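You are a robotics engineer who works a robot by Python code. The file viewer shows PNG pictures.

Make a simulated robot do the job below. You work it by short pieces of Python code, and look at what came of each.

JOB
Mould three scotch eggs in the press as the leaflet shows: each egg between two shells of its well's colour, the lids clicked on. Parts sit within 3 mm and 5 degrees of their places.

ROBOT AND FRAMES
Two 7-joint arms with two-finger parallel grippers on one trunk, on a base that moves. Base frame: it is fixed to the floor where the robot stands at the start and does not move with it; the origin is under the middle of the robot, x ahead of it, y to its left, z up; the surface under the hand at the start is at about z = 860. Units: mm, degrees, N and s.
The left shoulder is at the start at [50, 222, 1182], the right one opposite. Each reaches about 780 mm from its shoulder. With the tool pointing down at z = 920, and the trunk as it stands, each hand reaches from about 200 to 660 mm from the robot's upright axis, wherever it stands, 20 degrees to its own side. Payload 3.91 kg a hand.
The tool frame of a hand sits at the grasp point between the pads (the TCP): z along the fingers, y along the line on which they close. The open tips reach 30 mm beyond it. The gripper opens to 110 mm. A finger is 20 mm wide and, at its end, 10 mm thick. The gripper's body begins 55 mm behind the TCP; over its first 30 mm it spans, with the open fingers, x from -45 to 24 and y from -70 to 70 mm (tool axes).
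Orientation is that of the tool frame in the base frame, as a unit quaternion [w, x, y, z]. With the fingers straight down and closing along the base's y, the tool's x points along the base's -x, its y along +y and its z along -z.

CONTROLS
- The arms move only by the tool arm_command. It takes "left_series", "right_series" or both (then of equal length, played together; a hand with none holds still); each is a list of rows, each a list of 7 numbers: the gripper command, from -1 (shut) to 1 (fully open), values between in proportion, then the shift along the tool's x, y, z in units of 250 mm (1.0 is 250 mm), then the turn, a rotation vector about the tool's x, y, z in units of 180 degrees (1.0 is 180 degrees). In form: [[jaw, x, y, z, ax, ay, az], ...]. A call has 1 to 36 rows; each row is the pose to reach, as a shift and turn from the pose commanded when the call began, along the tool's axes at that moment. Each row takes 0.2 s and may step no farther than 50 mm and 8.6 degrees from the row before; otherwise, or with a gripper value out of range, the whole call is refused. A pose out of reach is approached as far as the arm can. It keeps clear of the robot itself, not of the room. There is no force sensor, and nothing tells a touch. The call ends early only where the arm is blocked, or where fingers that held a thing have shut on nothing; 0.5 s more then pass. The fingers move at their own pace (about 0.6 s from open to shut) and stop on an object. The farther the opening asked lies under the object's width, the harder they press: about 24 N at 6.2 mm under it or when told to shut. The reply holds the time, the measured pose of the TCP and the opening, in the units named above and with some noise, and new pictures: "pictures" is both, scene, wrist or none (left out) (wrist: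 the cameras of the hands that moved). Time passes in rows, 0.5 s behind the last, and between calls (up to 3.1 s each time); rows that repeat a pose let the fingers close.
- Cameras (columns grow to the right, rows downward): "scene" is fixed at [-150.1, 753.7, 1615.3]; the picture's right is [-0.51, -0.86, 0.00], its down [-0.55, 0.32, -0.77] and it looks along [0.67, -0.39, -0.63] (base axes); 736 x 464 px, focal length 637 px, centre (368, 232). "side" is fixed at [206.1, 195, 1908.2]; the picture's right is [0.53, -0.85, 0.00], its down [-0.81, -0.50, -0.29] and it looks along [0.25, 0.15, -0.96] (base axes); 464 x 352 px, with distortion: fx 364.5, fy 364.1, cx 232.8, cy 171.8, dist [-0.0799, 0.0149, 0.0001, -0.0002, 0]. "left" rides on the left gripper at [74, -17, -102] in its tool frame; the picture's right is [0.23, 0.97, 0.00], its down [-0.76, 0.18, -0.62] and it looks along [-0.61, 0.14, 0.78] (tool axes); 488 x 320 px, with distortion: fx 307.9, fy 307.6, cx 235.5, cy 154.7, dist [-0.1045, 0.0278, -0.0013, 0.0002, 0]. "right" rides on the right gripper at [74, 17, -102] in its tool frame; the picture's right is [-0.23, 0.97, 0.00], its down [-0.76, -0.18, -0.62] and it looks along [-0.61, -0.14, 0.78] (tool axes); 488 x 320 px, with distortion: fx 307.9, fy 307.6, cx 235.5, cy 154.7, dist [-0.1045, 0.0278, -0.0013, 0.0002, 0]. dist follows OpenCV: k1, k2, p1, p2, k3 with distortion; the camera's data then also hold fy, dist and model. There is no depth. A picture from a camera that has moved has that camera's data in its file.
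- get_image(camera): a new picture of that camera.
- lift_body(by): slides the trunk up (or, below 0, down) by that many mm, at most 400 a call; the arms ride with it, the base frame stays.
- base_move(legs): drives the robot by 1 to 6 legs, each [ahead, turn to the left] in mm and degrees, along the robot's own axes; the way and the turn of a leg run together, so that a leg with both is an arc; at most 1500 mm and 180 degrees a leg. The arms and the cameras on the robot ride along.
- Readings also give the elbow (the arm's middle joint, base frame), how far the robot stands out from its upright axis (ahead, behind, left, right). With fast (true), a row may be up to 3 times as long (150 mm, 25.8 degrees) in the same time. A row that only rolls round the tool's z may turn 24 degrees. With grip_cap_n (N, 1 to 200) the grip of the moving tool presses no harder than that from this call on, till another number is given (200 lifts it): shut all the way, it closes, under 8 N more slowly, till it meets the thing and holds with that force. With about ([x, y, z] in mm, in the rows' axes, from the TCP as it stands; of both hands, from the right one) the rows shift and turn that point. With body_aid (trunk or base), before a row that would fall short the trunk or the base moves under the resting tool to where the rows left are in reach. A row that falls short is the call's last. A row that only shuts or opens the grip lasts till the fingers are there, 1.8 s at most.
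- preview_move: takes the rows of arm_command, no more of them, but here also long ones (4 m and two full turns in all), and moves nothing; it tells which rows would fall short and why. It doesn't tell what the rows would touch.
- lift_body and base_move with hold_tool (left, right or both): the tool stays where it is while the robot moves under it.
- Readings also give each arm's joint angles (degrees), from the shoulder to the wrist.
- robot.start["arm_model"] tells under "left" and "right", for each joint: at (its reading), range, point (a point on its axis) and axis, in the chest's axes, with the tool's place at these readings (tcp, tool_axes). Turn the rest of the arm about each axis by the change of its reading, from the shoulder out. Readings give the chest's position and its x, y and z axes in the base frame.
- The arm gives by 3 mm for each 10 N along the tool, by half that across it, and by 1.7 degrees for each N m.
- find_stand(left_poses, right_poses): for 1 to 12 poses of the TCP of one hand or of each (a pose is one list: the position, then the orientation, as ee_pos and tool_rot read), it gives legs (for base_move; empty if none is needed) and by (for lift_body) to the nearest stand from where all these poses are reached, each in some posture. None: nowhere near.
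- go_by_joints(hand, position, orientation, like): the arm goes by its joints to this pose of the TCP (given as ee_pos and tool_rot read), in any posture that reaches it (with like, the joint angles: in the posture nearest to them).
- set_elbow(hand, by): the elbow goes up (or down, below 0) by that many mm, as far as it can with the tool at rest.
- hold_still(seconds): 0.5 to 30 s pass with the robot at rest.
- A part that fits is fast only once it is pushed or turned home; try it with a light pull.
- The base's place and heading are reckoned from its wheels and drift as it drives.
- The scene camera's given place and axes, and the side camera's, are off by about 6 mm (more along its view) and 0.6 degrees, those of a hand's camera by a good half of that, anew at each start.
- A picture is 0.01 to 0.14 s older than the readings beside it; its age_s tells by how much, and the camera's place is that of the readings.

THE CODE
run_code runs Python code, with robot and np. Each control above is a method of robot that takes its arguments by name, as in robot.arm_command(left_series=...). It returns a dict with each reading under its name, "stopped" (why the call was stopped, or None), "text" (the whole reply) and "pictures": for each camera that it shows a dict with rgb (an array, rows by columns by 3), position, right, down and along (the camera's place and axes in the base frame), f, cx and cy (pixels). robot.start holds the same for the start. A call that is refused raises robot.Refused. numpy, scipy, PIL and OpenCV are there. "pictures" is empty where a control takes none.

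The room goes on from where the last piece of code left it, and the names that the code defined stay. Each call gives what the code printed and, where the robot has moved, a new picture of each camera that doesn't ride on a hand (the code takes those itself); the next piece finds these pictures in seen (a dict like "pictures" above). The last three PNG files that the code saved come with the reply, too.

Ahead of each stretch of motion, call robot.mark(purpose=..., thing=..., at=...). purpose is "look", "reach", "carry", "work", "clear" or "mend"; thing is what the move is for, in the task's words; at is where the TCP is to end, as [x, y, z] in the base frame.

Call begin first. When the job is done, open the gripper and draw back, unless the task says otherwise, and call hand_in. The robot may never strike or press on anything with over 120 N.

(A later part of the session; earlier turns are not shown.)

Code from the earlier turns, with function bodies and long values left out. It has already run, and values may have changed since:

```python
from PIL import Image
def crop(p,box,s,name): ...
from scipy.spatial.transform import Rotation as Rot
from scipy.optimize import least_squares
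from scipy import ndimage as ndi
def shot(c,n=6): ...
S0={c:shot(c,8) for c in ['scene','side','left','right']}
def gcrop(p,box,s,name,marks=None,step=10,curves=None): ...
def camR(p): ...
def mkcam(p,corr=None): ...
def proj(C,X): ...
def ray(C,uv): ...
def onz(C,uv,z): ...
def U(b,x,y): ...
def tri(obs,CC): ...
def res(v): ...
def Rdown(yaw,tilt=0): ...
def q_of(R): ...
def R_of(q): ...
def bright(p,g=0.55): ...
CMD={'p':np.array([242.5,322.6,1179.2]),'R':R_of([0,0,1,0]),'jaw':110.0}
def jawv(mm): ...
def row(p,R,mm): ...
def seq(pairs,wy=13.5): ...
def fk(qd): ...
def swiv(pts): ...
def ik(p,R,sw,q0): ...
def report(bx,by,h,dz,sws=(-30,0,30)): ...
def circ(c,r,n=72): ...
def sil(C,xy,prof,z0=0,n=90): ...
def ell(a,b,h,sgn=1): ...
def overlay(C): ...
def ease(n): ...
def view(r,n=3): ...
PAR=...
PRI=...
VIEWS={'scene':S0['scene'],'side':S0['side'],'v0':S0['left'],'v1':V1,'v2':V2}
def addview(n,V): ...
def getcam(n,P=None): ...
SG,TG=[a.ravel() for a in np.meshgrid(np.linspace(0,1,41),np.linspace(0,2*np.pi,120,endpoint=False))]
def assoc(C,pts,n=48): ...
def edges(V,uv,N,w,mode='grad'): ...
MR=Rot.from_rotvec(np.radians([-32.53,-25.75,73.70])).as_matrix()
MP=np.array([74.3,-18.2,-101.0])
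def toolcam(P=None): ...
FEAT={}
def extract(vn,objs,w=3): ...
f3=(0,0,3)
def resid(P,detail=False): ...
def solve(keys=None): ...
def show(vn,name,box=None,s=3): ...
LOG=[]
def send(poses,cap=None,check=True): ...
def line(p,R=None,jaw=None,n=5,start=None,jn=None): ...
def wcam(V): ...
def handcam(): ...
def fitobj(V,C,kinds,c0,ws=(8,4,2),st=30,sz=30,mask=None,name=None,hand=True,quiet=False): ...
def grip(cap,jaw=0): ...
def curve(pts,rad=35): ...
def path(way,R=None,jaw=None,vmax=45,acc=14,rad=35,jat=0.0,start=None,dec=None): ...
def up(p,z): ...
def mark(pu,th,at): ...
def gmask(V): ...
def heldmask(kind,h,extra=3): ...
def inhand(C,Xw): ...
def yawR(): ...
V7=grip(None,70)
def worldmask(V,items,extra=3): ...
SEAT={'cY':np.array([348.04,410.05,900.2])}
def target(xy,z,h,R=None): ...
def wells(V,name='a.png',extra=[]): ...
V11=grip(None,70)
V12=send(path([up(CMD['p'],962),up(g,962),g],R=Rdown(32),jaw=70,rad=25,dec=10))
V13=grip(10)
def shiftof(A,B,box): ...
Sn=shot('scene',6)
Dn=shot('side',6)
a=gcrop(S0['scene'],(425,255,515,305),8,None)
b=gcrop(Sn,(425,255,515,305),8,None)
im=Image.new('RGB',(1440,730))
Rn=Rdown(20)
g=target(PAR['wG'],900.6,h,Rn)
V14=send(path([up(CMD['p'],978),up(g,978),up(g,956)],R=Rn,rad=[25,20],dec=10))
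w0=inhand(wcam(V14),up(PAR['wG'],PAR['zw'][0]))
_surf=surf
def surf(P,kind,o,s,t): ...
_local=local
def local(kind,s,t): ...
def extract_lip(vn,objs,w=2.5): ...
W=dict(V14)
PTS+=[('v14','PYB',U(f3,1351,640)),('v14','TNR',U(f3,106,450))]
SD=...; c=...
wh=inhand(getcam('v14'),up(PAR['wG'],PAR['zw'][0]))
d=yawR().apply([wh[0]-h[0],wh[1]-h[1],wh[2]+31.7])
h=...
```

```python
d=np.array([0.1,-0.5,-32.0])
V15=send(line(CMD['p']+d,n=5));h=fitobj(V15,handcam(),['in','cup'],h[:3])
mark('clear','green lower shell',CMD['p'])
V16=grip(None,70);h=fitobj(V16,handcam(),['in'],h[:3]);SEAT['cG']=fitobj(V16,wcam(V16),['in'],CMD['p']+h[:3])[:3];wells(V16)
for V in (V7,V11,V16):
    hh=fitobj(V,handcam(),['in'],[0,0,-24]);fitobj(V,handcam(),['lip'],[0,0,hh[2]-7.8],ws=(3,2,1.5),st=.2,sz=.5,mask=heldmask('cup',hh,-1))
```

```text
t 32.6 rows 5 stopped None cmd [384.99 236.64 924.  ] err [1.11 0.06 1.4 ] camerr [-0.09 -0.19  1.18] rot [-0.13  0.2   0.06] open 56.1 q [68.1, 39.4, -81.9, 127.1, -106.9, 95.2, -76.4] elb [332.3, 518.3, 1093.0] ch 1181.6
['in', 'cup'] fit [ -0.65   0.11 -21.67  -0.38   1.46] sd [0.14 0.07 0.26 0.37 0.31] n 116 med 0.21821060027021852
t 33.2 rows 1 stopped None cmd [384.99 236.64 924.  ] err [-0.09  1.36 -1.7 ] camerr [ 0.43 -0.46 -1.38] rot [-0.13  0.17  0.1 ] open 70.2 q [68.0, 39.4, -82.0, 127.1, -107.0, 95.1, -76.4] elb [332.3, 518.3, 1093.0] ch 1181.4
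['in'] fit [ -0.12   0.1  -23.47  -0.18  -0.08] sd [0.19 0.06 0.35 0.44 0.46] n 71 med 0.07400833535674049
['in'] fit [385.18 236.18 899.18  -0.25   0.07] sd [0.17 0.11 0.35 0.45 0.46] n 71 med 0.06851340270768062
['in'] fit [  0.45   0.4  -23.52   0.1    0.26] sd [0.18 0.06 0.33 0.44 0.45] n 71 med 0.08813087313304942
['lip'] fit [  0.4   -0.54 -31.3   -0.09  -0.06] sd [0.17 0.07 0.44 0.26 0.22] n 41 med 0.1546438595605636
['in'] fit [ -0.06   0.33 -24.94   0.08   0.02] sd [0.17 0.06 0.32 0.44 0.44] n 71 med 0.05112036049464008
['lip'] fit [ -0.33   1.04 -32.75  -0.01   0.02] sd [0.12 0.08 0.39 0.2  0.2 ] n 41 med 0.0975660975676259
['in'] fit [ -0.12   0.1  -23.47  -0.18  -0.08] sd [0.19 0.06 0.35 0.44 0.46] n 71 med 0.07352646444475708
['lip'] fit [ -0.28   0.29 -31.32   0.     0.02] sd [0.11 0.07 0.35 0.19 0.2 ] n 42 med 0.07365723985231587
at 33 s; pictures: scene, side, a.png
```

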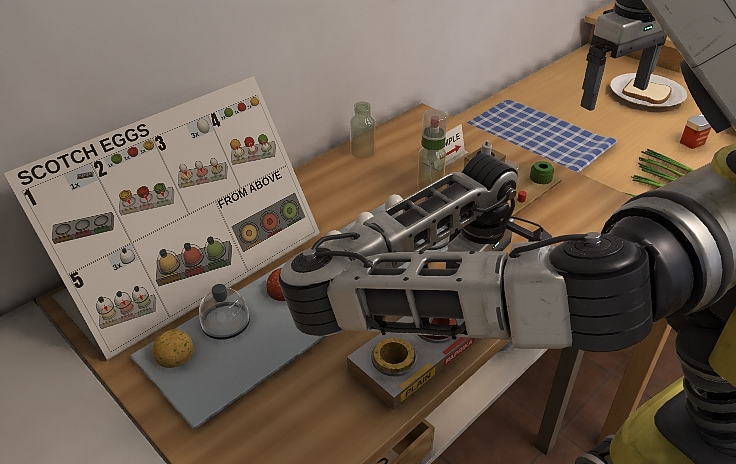

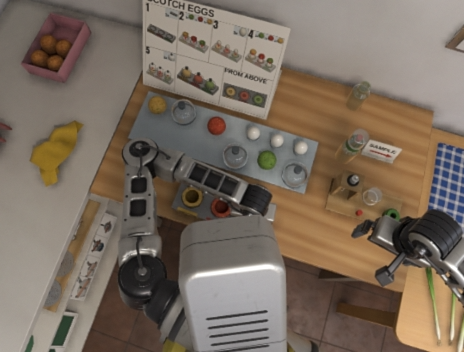

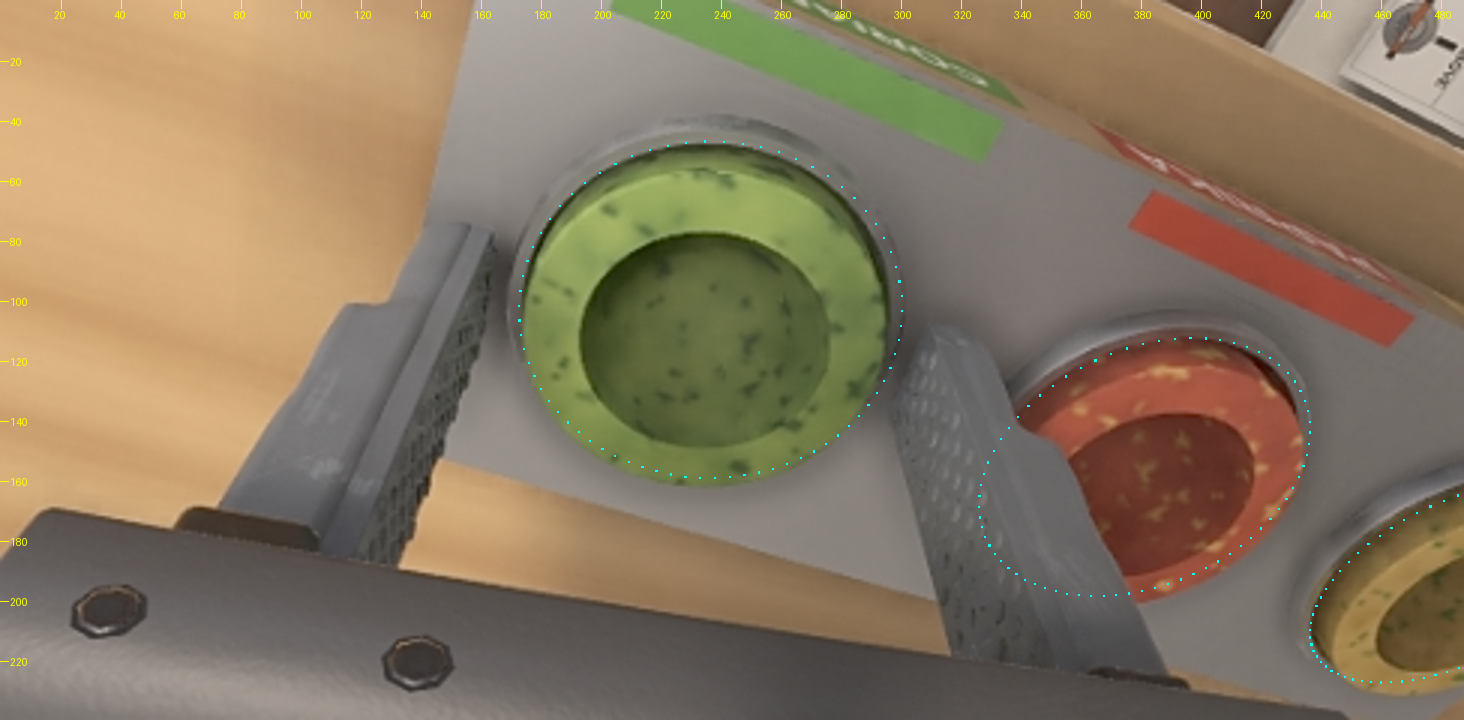

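```python
CUP={'Y':np.array([348.1,410.1]),'R':np.array([366.35,323.3]),'G':np.array([384.85,236.7])};WELL={'Y':np.array([348.35,409.2]),'R':np.array([365.9,323.8]),'G':np.array([384.65,236.8])};ZRIM=900.2
Cs={n:getcam(n) for n in('scene','side')}
print('bottle top',tri({'scene':(436,113),'side':U((110,0,4.5),1127,612)},Cs),'syringe',tri({'scene':(487,144),'side':U((110,0,4.5),1103,800)},Cs))
g=up(PAR['e3'],958);mark('reach','egg',up(g,920))
V17=send(path([up(CMD['p'],990),up(g,990),g],jaw=54,rad=[45,25],dec=12))
def cmdview(V):
    W=dict(V);p,R=V['cmd'];M=(Rot.from_euler('z',-.2,degrees=True)*R).as_matrix()@MR
    W.update(position=p+R.apply(MP),right=M[:,0],down=M[:,1],along=M[:,2]);return W
W=cmdview(V17);C=wcam(W)
for k in('e3','e2'): fitobj(V17,C,['egg'],up(PAR[k],PAR['ze'][0]),st=.5)
gcrop(V17,(0,0,488,320),3,'a.png',step=20,curves=[assoc(C,surf(PAR,'egg',k,SG,TG))[1] for k in('e1','e2','e3')])
gcrop(V17,(170,10,300,130),8,'b.png')
```

```text
bottle top [ 701.8    93.22 1025.47] syringe [600.98  50.46 997.69]
t 35.8 rows 11 stopped None cmd [647.3  216.05 958.  ] err [-0.5  -0.25 -0.7 ] camerr [-0.71 -0.71 -0.28] rot [-0.19  0.13 -0.03] open 53.9 q [81.6, 8.9, -79.0, 49.7, -102.4, 91.9, -122.3] elb [409.0, 376.8, 1140.4] ch 1181.5
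['egg'] fit [644.07 214.93 897.8    2.03  -3.42] sd [0.21 0.15 0.56 0.78 0.8 ] n 72 med 0.11993676331209993
['egg'] fit [627.62 285.45 897.88   5.79  -2.37] sd [0.33 1.15 1.62 1.27 0.68] n 51 med 0.07875488231293504
at 36 s; pictures: scene, side, a.png, b.png
```

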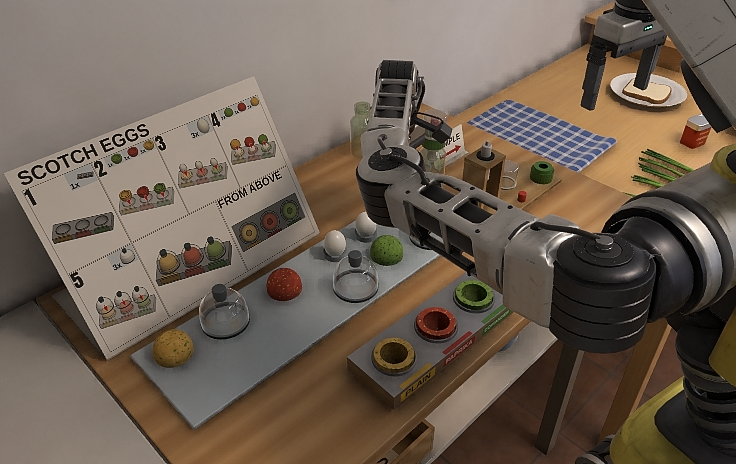

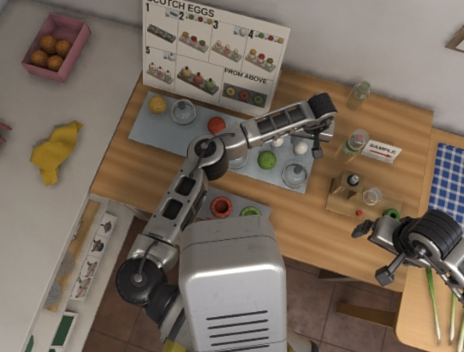

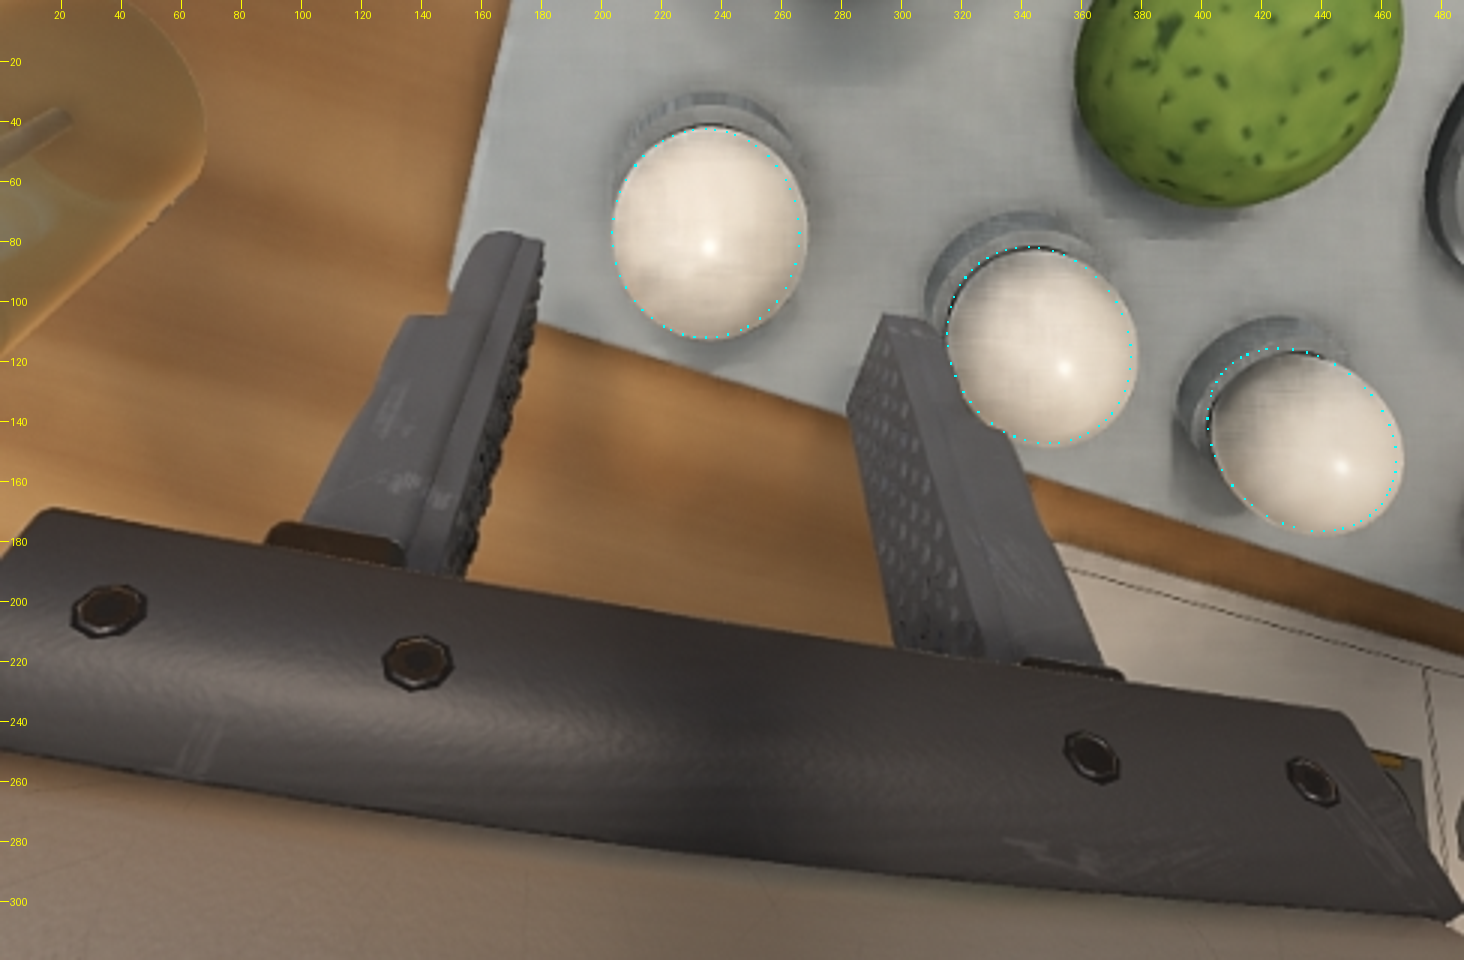

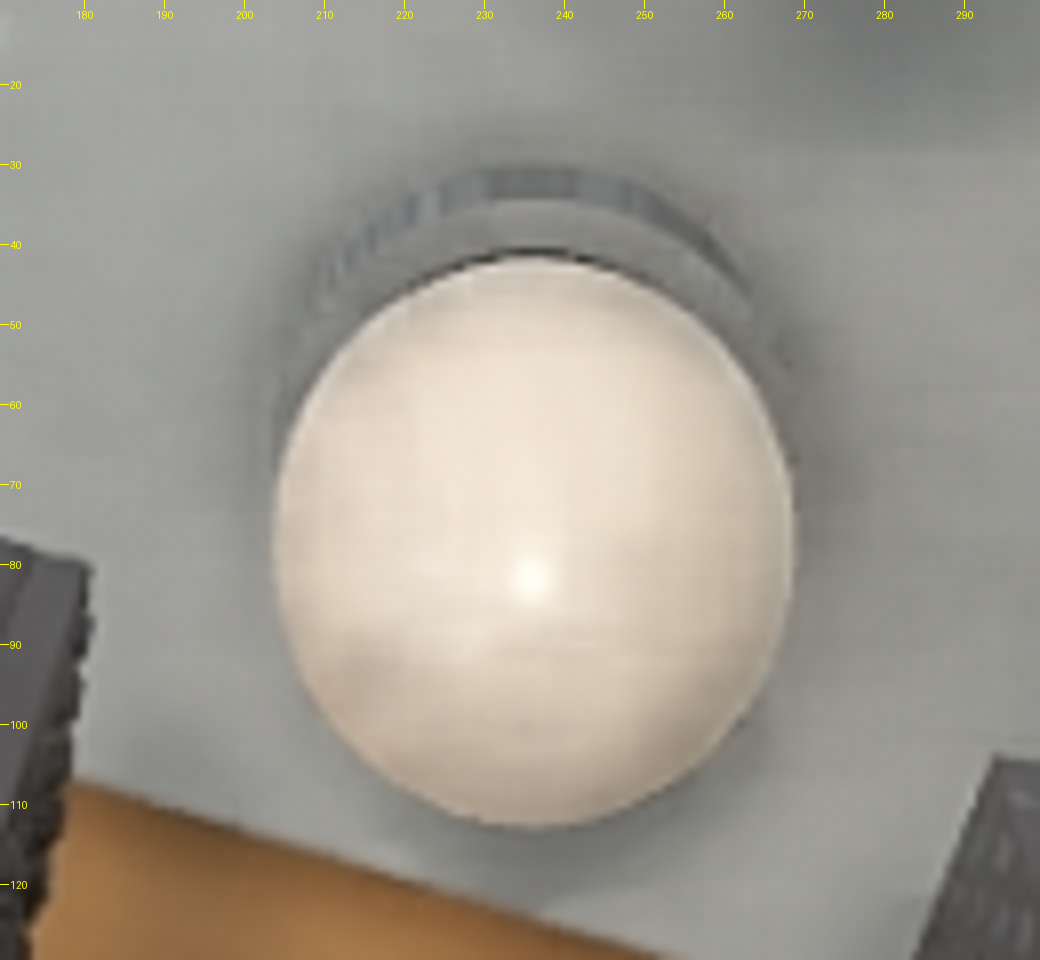

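```python
# mean mount from all logged views, against the commanded poses
Ms=[V['cmd'][1].inv().apply(V['position']-V['cmd'][0]) for V in LOG];print(np.mean(Ms,0),np.std(Ms,0))
Es=[V['tcp']-V['cmd'][0] for V in LOG];print(np.mean(Es,0),np.std(Es,0))
for n in ['v2','v3','v5','v7','v8','v11','v12','v14']: VIEWS[n]=cmdview(VIEWS[n]);PAR['n'+n]=np.zeros(6)
def addv(n,V): addview(n,cmdview(V));PRI['n'+n]=(np.zeros(6),np.array([.5,.5,.5,.2,.2,.25]))
addv('v17',V17)
PAR['egg']=np.array([18.6,25,25.,2.,2.]);PRI['egg']=(PAR['egg'].copy(),np.array([2,3,3,.3,.3]));PAR['ze'][:]=891.5
_surf2=surf
def surf(P,kind,o,s,t):
    if kind=='egg':
        a=np.sin((s-.5)*np.pi);E=P['egg'];r=E[0]*np.sqrt(np.clip(1-abs(a)**np.where(a>0,E[3],E[4]),0,1));z=P['ze'][0]+np.where(a>0,E[1],E[2])*a
        return np.stack([P[o][0]+r*np.cos(t),P[o][1]+r*np.sin(t),z],-1)
    return _surf2(P,kind,o,s,t)
PTS+=[('v17','TFR',U(f3,447,291))]
for w in (4,1.5):
    extract('v17',['e1','e2','e3','dG'],w)
    for n in('scene','side','v1'): extract(n,['e1','e2','e3'],1.5)
    for n in('scene','side'):
        for o in('e1','e2','e3'):
            s,t_,N,q=FEAT[n,o,'egg'];k=N[:,1]<.3;FEAT[n,o,'egg']=(s[k],t_[k],N[k],q[k])
    c,SD=solve()
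print(c)
for k in ['hc','zt','zp','zw','zk','shell','dome','wY','wR','wG','e1','e2','e3','dG','ze','egg']+['n'+n for n in VIEWS if n[0]=='v']: print(k,PAR[k],SD[k])
show('v17','a.png',(170,0,488,200),4.5);show('scene','b.png',(310,185,420,270),12)
print(inhand(getcam('v17'),up(PAR['e3'],PAR['ze'][0])))
```

```text
[  74.31  -18.08 -101.29] [0.55 0.55 0.87]
[ 0.24 -0.25  0.27] [0.76 0.62 0.99]
476.1604891309944
hc [ 1.28  0.78 -0.8   0.05  0.02  0.02] [0.32 0.41 0.57 0.1  0.09 0.1 ]
zt [866.6] [0.75]
zp [888.01] [0.82]
zw [893.05] [0.74]
zk [936.95] [0.81]
shell [28.64 35.6   3.22 33.34 19.85] [0.06 0.64 0.12 0.29 0.04]
dome [28.73 35.17  3.1  34.54] [0.1  0.6  0.18 2.69]
wY [348.17 409.  ] [0.4  0.37]
wR [366.28 323.07] [0.44 0.36]
wG [384.27 237.1 ] [0.5 0.4]
e1 [611.56 361.68] [0.61 0.5 ]
e2 [628.48 288.89] [0.62 0.47]
e3 [645.58 215.99] [0.69 0.51]
dG [563.96 285.37] [0.59 0.43]
ze [891.12] [1.24]
egg [18.87 25.66 25.81  2.02  1.95] [0.09 0.92 0.99 0.14 0.17]
nv0 [ 0.02  0.07 -0.09 -0.07  0.03  0.08] [0.5  0.48 0.46 0.11 0.16 0.19]
nv1 [ 0.45  0.02 -0.02  0.05 -0.02 -0.06] [0.54 0.44 0.36 0.09 0.09 0.09]
nv2 [ 0.6  -0.05  0.2   0.05 -0.05 -0.16] [0.45 0.36 0.27 0.11 0.1  0.1 ]
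nv3 [-0.9   0.11 -0.16 -0.04  0.09  0.12] [0.42 0.36 0.28 0.13 0.11 0.1 ]
nv5 [-0.15 -0.05  0.32  0.03 -0.05 -0.14] [0.4  0.39 0.37 0.14 0.13 0.13]
nv7 [ 0.03 -0.06 -0.04 -0.   -0.    0.04] [0.37 0.38 0.34 0.14 0.13 0.13]
nv11 [-0.48  0.39 -0.95 -0.14 -0.1   0.29] [0.45 0.52 0.49 0.2  0.14 0.18]
nv8 [-0.03 -0.04 -0.28 -0.16 -0.11  0.05] [0.38 0.37 0.31 0.14 0.13 0.18]
nv14 [-0.    0.1   0.07  0.06  0.28 -0.08] [0.41 0.43 0.35 0.14 0.13 0.12]
nv12 [ 0.2  -0.2   0.24  0.07  0.03 -0.01] [0.42 0.4  0.34 0.14 0.14 0.18]
nv17 [ 0.06 -0.24  0.24  0.26  0.01 -0.08] [0.43 0.51 0.47 0.2  0.14 0.15]
[ -0.92   0.92 -66.2 ]
at 36 s; pictures: a.png, b.png
```

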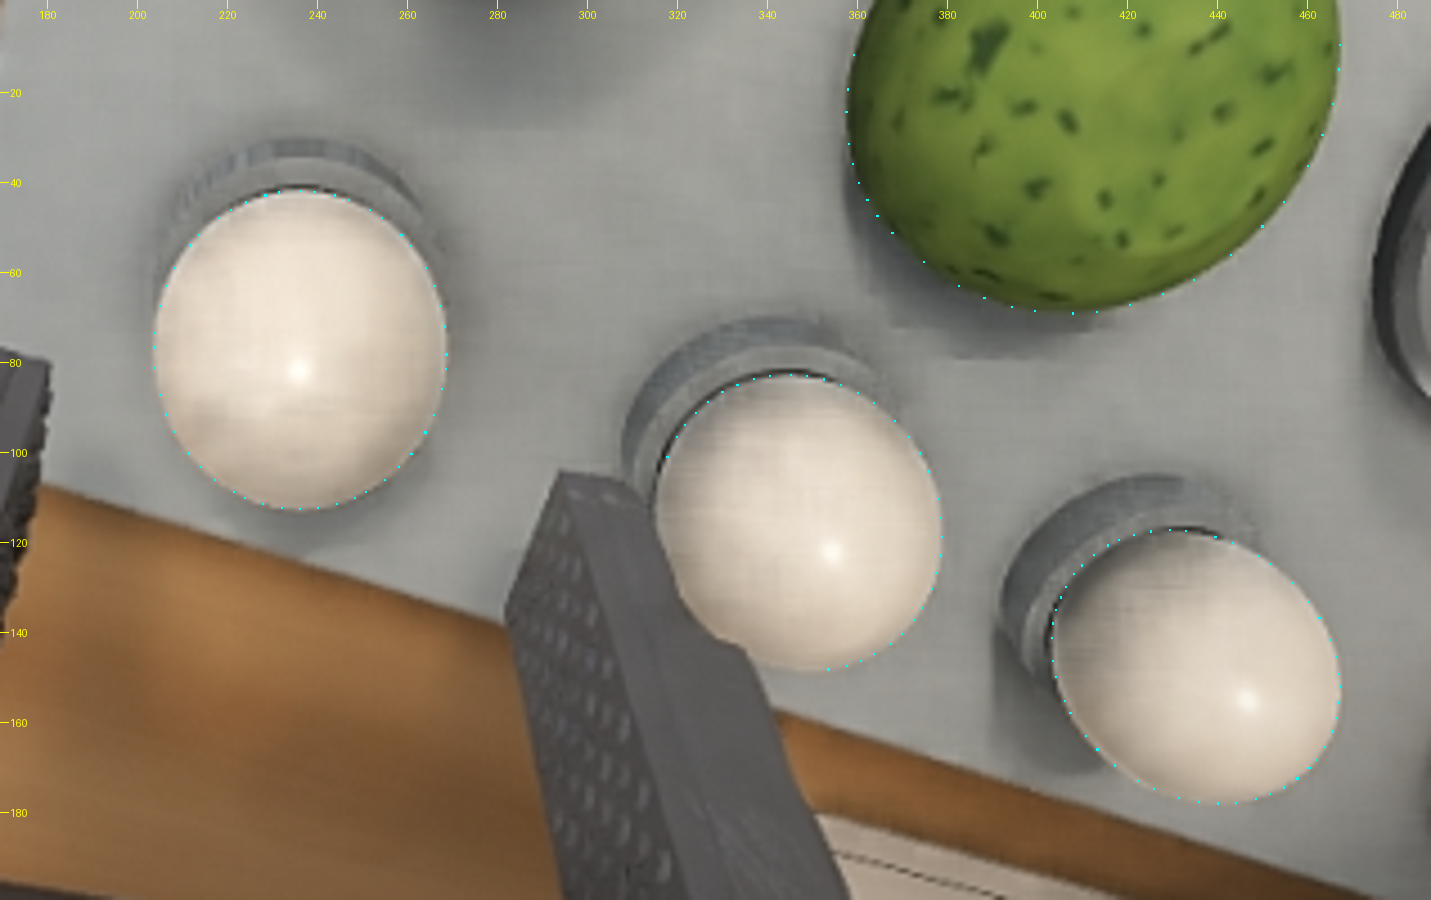

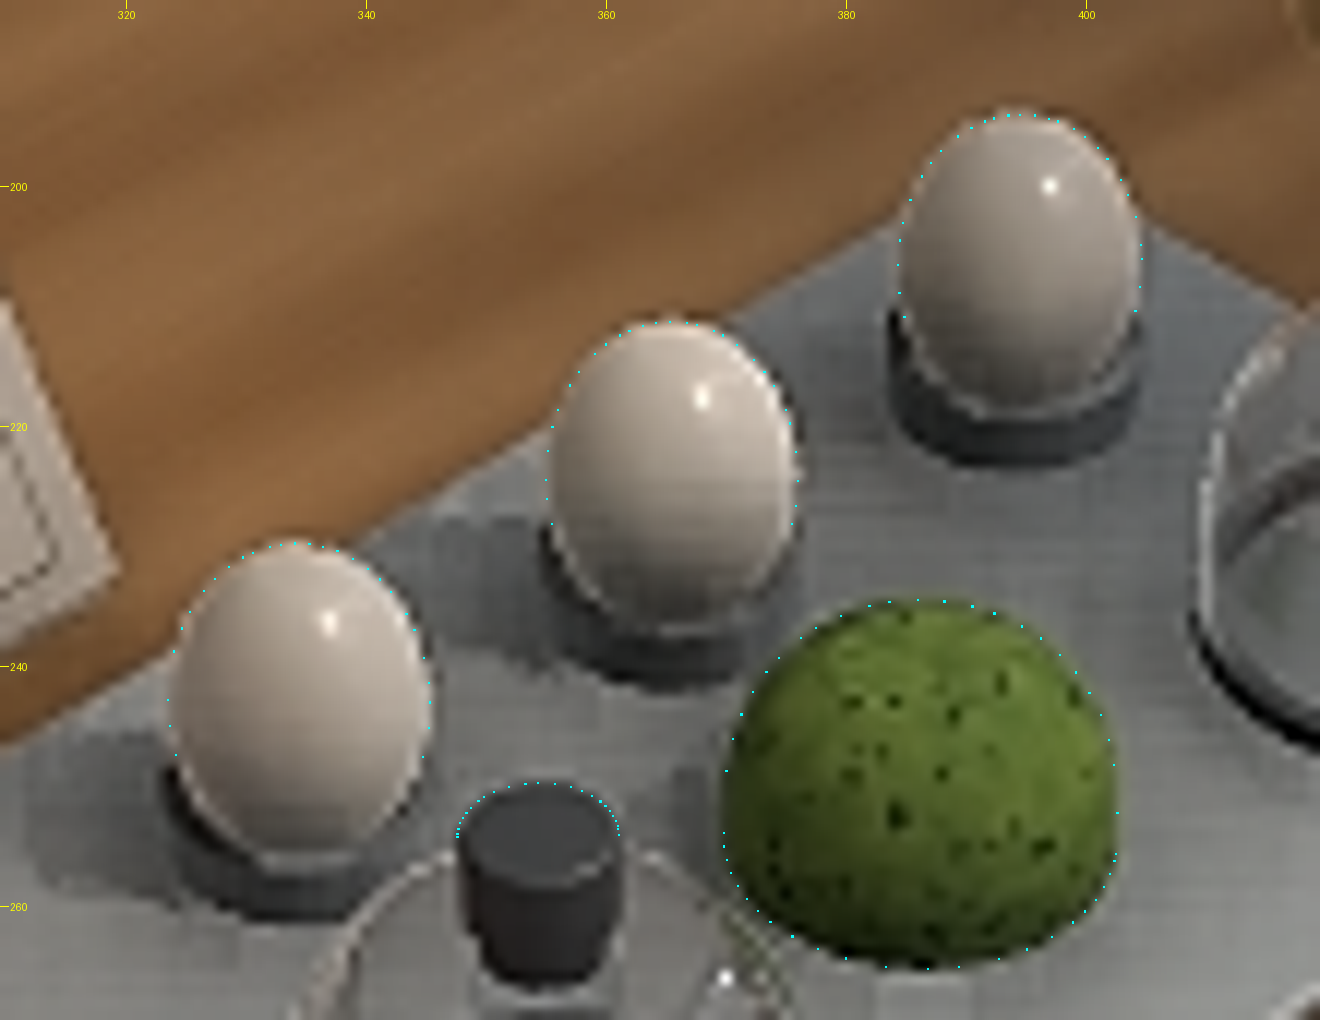

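```python
e=inhand(getcam('v17'),up(PAR['e3'],PAR['ze'][0]))
g=up(CMD['p']+yawR().apply([e[0],e[1]-.25,0]),918.7)
V18=send(line(g,n=4,jaw=50));h=fitobj(V18,handcam(),['egg'],[0,0,-27.5],st=1)
if np.abs(h[:2]).max()<2 and -29<h[2]<-25:
    V19=grip(8);h=fitobj(V19,handcam(),['egg'],h[:3],st=3,name='a.png')
```

```text
t 37.0 rows 4 stopped None cmd [646.2  216.37 918.7 ] err [-0.2   0.73 -0.1 ] camerr [-0.28 -0.31 -1.02] rot [-0.15  0.1   0.01] open 50.3 q [78.1, 8.6, -80.5, 48.5, -103.7, 87.8, -122.9] elb [404.5, 375.4, 1123.2] ch 1181.5
['egg'] fit [ -0.3   -0.43 -26.53   0.41  -0.09] sd [0.19 0.07 0.34 0.64 0.66] n 70 med 0.11600917382752475
t 38.8 rows 1 stopped None cmd [646.2  216.37 918.7 ] err [-0.5   0.43  0.2 ] camerr [-0.58 -0.52 -0.7 ] rot [-0.21  0.04 -0.01] open 36.5 q [78.1, 8.7, -80.5, 48.8, -103.7, 87.8, -122.8] elb [404.9, 373.5, 1124.4] ch 1181.5
['egg'] fit [ -0.     0.23 -26.71   0.08   0.44] sd [0.4  0.12 0.74 0.88 1.32] n 49 med 0.11066124889889943
at 39 s; pictures: scene, side, a.png
```

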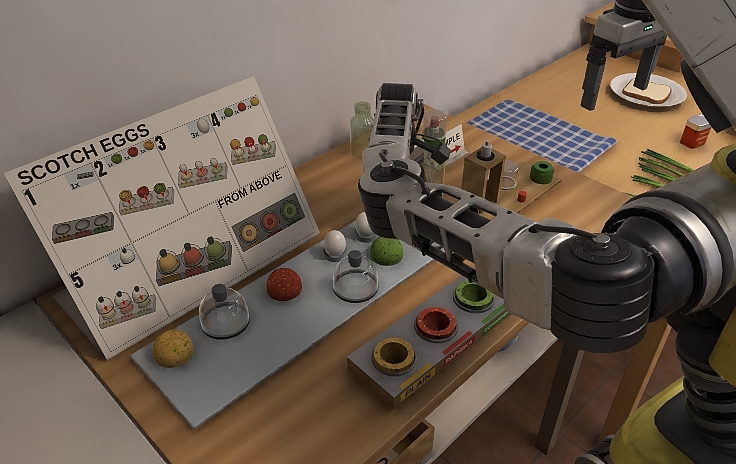

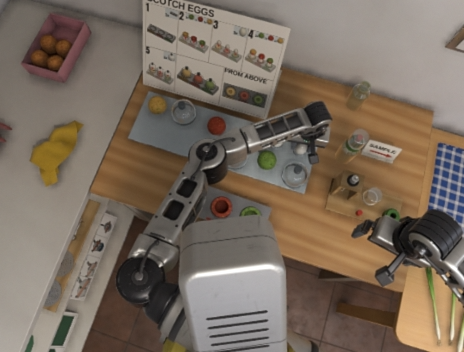

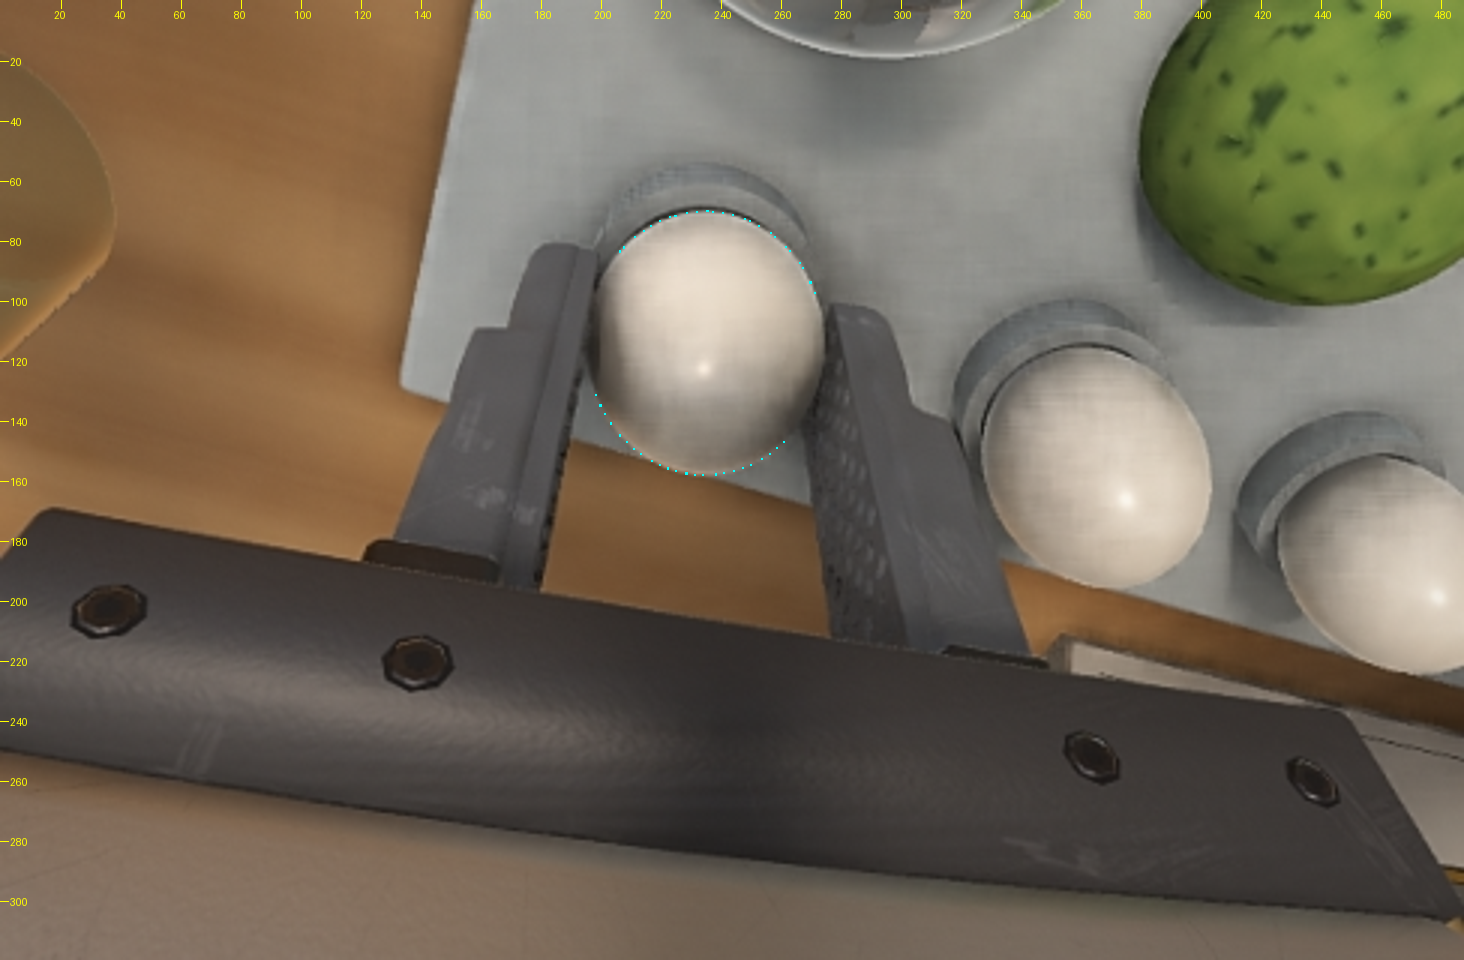

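```python
def aim_cup(V,kind,h,name='a.png'):
    c0=[0,0,ZRIM-CMD['p'][2]];m=heldmask(kind,h,2)
    ch=fitobj(V,handcam(),['in'],c0,ws=(4,2,1.5),st=.3,sz=.7,mask=m);cv=fitobj.curve
    wh=fitobj(V,handcam(),['lip'],ch[:3]-[0,0,7.8],ws=(3,2,1.5),st=.3,sz=.5,mask=m|heldmask('cup',ch,-1))
    gcrop(bright(V,.8),(120,0,350,180),6,name,curves=[cv,fitobj.curve]);return ch,wh
g=target(CUP['G'],904,h);mark('carry','egg',g)
V20=send(path([up(CMD['p'],1002),up(g,1002),up(g,955)],rad=[35,35],dec=10))
h=fitobj(V20,handcam(),['egg'],h[:3],st=3,ws=(3,2))
ch,wh=aim_cup(V20,'egg',h)
```

```text
t 41.5 rows 12 stopped None cmd [384.93 236.49 955.  ] err [-0.33  0.21  0.5 ] camerr [-0.59  0.22 -1.27] rot [-0.22  0.09 -0.01] open 36.5 q [74.6, 39.7, -82.2, 128.6, -100.6, 95.5, -74.6] elb [344.1, 520.5, 1120.0] ch 1181.1
['egg'] fit [ -0.09   0.26 -26.55  -0.87   0.07] sd [0.38 0.12 0.68 0.79 1.25] n 48 med 0.0847217758164489
['in'] fit [  0.34   0.06 -54.97  -0.01  -0.01] sd [0.21 0.09 0.63 0.3  0.3 ] n 34 med 0.05523070785481193
['lip'] fit [  0.09   0.24 -62.82  -0.     0.01] sd [0.12 0.08 0.44 0.29 0.3 ] n 39 med 0.05854764575732577
at 42 s; pictures: scene, side, a.png
```

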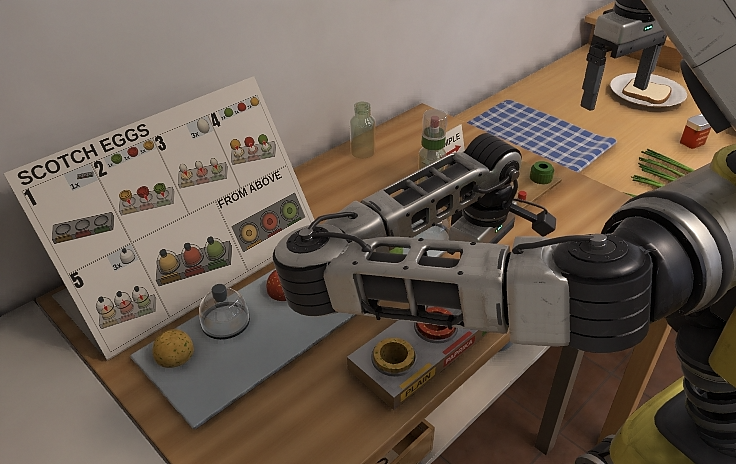

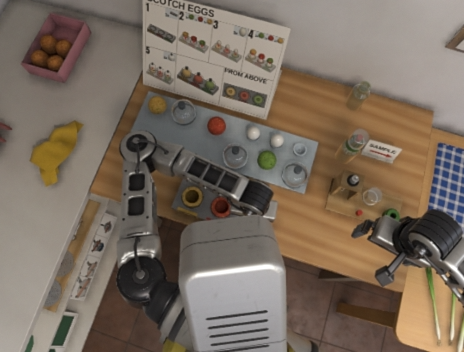

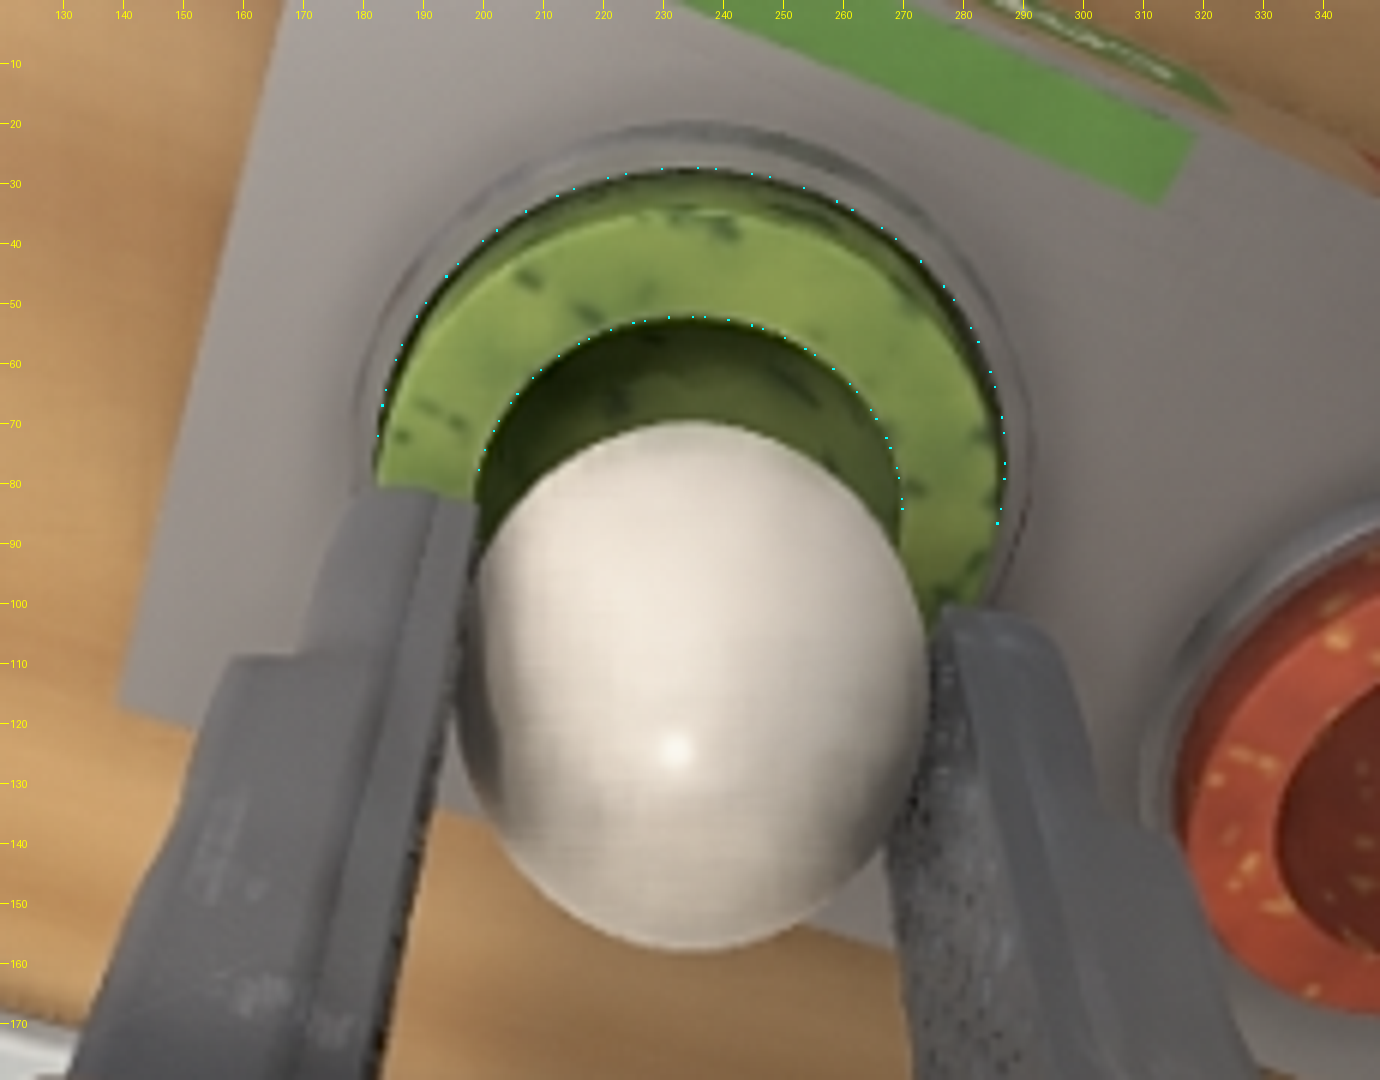

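```python
d=yawR().apply([ch[0]-h[0],ch[1]-h[1],ch[2]+30.7]);print(d)
V21=send(line(CMD['p']+d,n=4));h=fitobj(V21,handcam(),['egg'],h[:3],st=3,ws=(3,2))
mark('clear','egg',CMD['p'])
V22=grip(None,50);e=fitobj(V22,handcam(),['egg'],h[:3]-[0,0,3],st=5,ws=(5,3,2));print(CMD['p'][2]+e[2]);cv=fitobj.curve
ch=fitobj(V22,handcam(),['in'],[0,0.2,-30.7],ws=(3,2,1.5),st=3,sz=.7,mask=heldmask('egg',e,-1))
gcrop(bright(V21,.8),(140,20,330,180),6,'a.png');gcrop(bright(V22,.8),(140,20,330,180),6,'b.png',curves=[cv,fitobj.curve])
```

```text
[  0.47  -0.04 -24.27]
t 42.6 rows 4 stopped None cmd [385.4  236.45 930.73] err [0.4  0.35 1.47] camerr [-0.28 -0.61  1.32] rot [-0.23 -0.02  0.03] open 36.5 q [72.0, 39.7, -84.5, 127.5, -104.6, 93.3, -75.5] elb [339.1, 522.1, 1110.7] ch 1181.2
['egg'] fit [ -0.3    0.27 -26.17   0.25   0.34] sd [0.45 0.12 0.83 0.6  1.34] n 50 med 0.15341183645904233
t 43.1 rows 1 stopped None cmd [385.4  236.45 930.73] err [0.5  0.05 1.47] camerr [-0.1  -0.9   1.38] rot [-0.21 -0.06  0.01] open 49.8 q [72.0, 39.7, -84.5, 127.5, -104.7, 93.4, -75.4] elb [337.0, 521.1, 1110.1] ch 1181.2
['egg'] fit [  1.66   0.54 -31.8    0.54 -18.55] sd [0.36 0.16 0.68 1.63 1.63] n 71 med 0.2772822553775346
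898.9303614220601
['in'] fit [ -3.85  -0.78 -23.82  -2.11   0.23] sd [0.45 0.22 0.72 1.01 1.69] n 28 med 0.12012771672367725
at 43 s; pictures: scene, side, a.png, b.png
```

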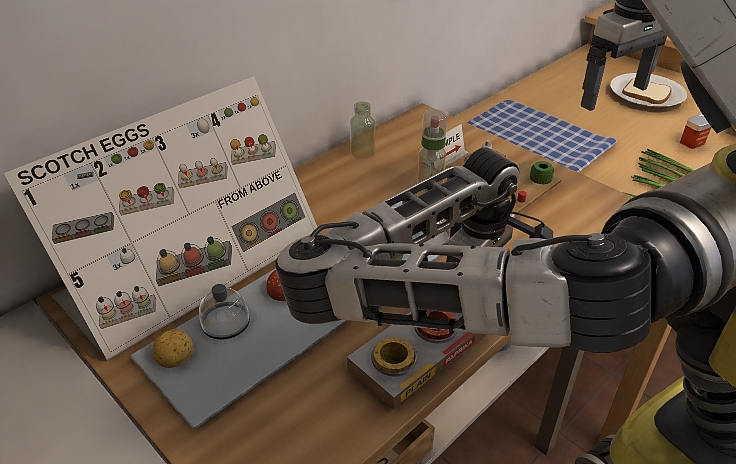

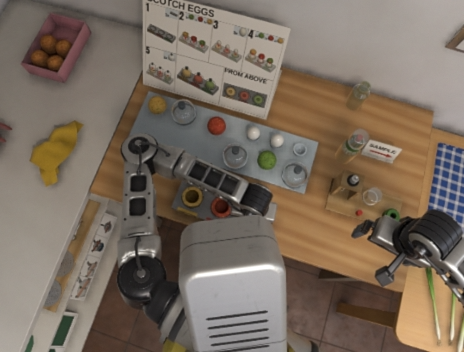

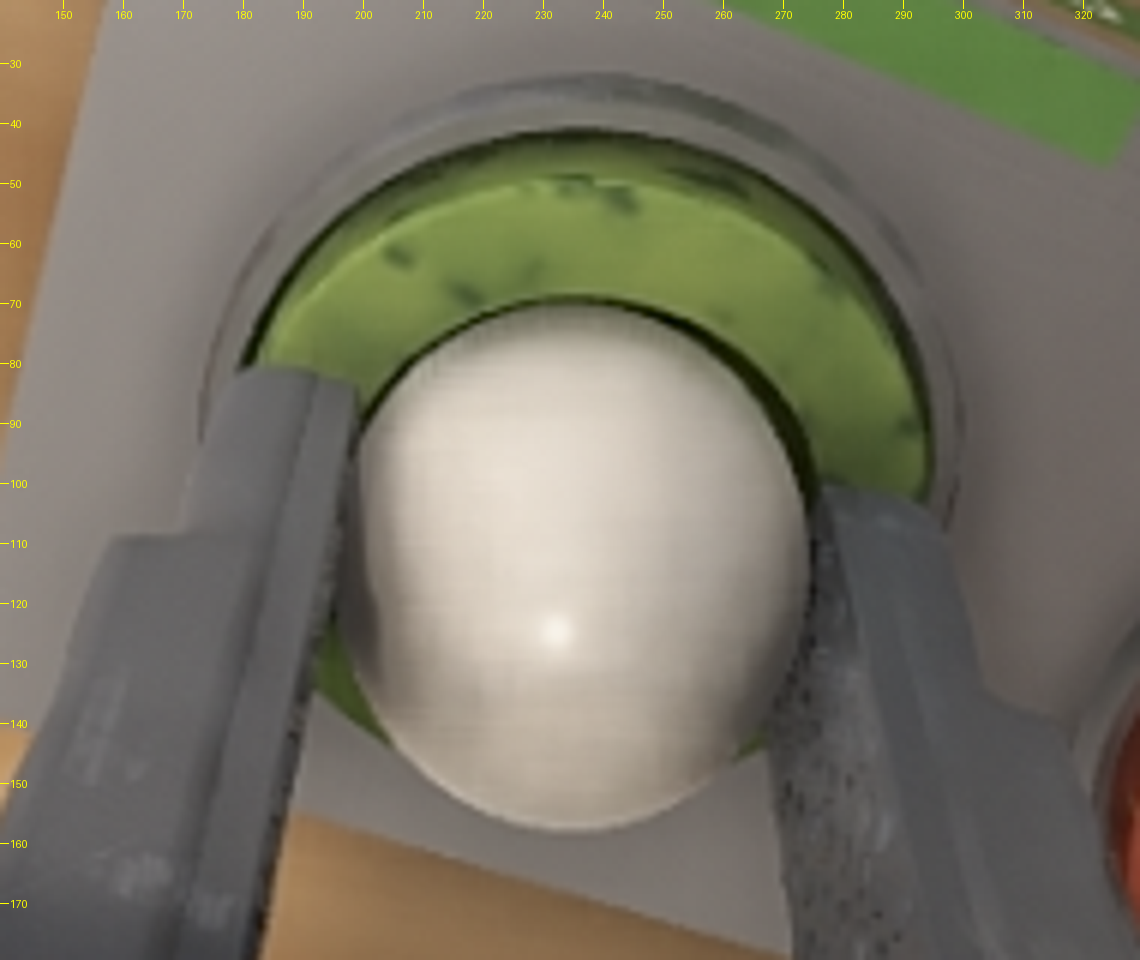

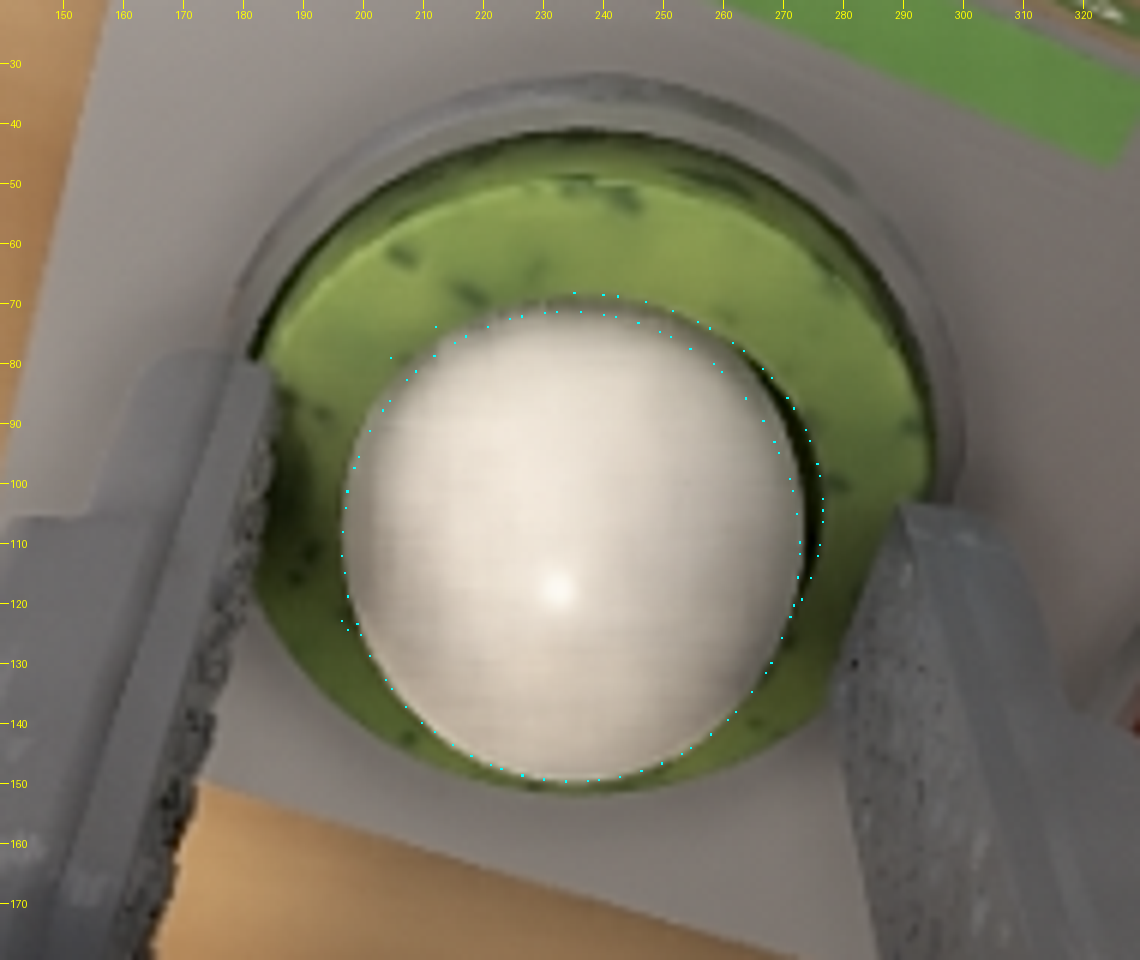

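```python
def fitmulti(VC,kind,c0,ws=(4,2,1.5),st=30,sp=(30,30,30),zmin=-99,mode='grad',quiet=False):
    v=np.r_[c0,0,0].astype(float);v0=v.copy()
    tf=lambda v,L:v[:3]+Rot.from_rotvec(np.radians([v[3],v[4],0])).apply(L)
    L0=local(kind,SG,TG)
    for w in ws:
        D=[]
        for V,C,m in VC:
            H,W=V['rgb'].shape[:2];i,uv,N=assoc(C,tf(v,L0),72);q,ok=edges(V,uv,N,w if W==488 else min(w,2),mode)
            ok&=(uv[:,0]>4)&(uv[:,0]<W-5)&(uv[:,1]>4)&(uv[:,1]<H-5)&(L0[i][:,2]>zmin)
            if m is not None: ok&=m[np.clip(uv[:,1].astype(int),0,H-1),np.clip(uv[:,0].astype(int),0,W-1)]==0
            D.append((C,L0[i][ok],N[ok],q[ok]))
        s=least_squares(lambda v:np.concatenate([((proj(C,tf(v,L))-Q)*N).sum(1)/.4 for C,L,N,Q in D if len(L)]+[v[3:]/st,(v[:3]-v0[:3])/np.array(sp)]),v,loss='soft_l1' if w>2 else 'cauchy');v=s.x
    sd=np.sqrt(np.diag(np.linalg.pinv(s.jac.T@s.jac)))
    if not quiet: print(kind,'fit',v,'sd',sd,'n',[len(d[1]) for d in D],'med %.2f'%(np.median(abs(s.fun))*.4))
    fitmulti.curves=[proj(C,tf(v,L)) if len(L) else np.zeros((0,2)) for C,L,N,Q in D];return v
ch=fitobj(V21,handcam(),['lip'],[0,0.2,-38.5],ws=(3,2,1.5),st=.3,sz=1,mask=heldmask('cup',np.array([0,.7,-30.7]),-1))
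e=fitmulti([(V22,handcam(),gmask(V22))],'egg',[0,0.3,-30.7],zmin=-3)
g=up(PAR['e2'],919.5)+[.4,-.3,0];mark('reach','egg',g)
V23=send(path([up(CMD['p'],985),up(g,985),g],jaw=50,rad=[25,25],dec=10))
h=fitobj(V23,handcam(),['egg'],[0,0,-27.5],st=1)
if np.abs(h[:2]).max()<2 and -28.5<h[2]<-25:
    V24=grip(8);h=fitobj(V24,handcam(),['egg'],h[:3],st=3,name='a.png')
Sn=shot('scene',6);e=fitmulti([(Sn,getcam('scene'),None),(V22,wcam(cmdview(V22)),gmask(V22))],'egg',up(CUP['G'],900),zmin=-3)
gcrop(Sn,(360,255,520,385),8,'b.png',curves=fitmulti.curves[:1])
```

```text
['lip'] fit [ -0.79   0.91 -38.77   0.01  -0.01] sd [0.17 0.1  0.63 0.29 0.3 ] n 32 med 0.07734380582573992
egg fit [ -0.3    0.38 -31.94   0.95  -1.95] sd [0.23 0.07 0.33 0.9  1.74] n [46] med 0.05
t 45.9 rows 12 stopped None cmd [628.88 288.59 919.5 ] err [-0.08 -0.89  1.4 ] camerr [ 0.11 -1.48  0.24] rot [-0.14 -0.04 -0.04] open 49.8 q [77.6, 23.0, -81.5, 62.7, -101.7, 87.8, -123.1] elb [386.5, 445.6, 1123.8] ch 1181.1
['egg'] fit [ -0.08  -0.18 -27.7    0.46  -0.54] sd [0.2  0.06 0.36 0.63 0.79] n 72 med 0.09513819264610926
t 47.3 rows 1 stopped None cmd [628.88 288.59 919.5 ] err [-0.08 -1.09  1.5 ] camerr [ 0.18 -1.59  0.33] rot [-0.21 -0.08 -0.03] open 36.5 q [77.6, 23.0, -81.4, 62.7, -101.6, 87.8, -123.1] elb [386.5, 445.6, 1123.8] ch 1181.1
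['egg'] fit [  0.21   0.24 -28.25   0.06   0.65] sd [0.47 0.12 0.85 0.84 1.45] n 49 med 0.11349920788754594
egg fit [385.02 236.41 899.12   2.32  -2.2 ] sd [0.17 0.12 0.31 1.18 1.64] n [21, 47] med 0.13
at 47 s; pictures: scene, side, a.png, b.png
```

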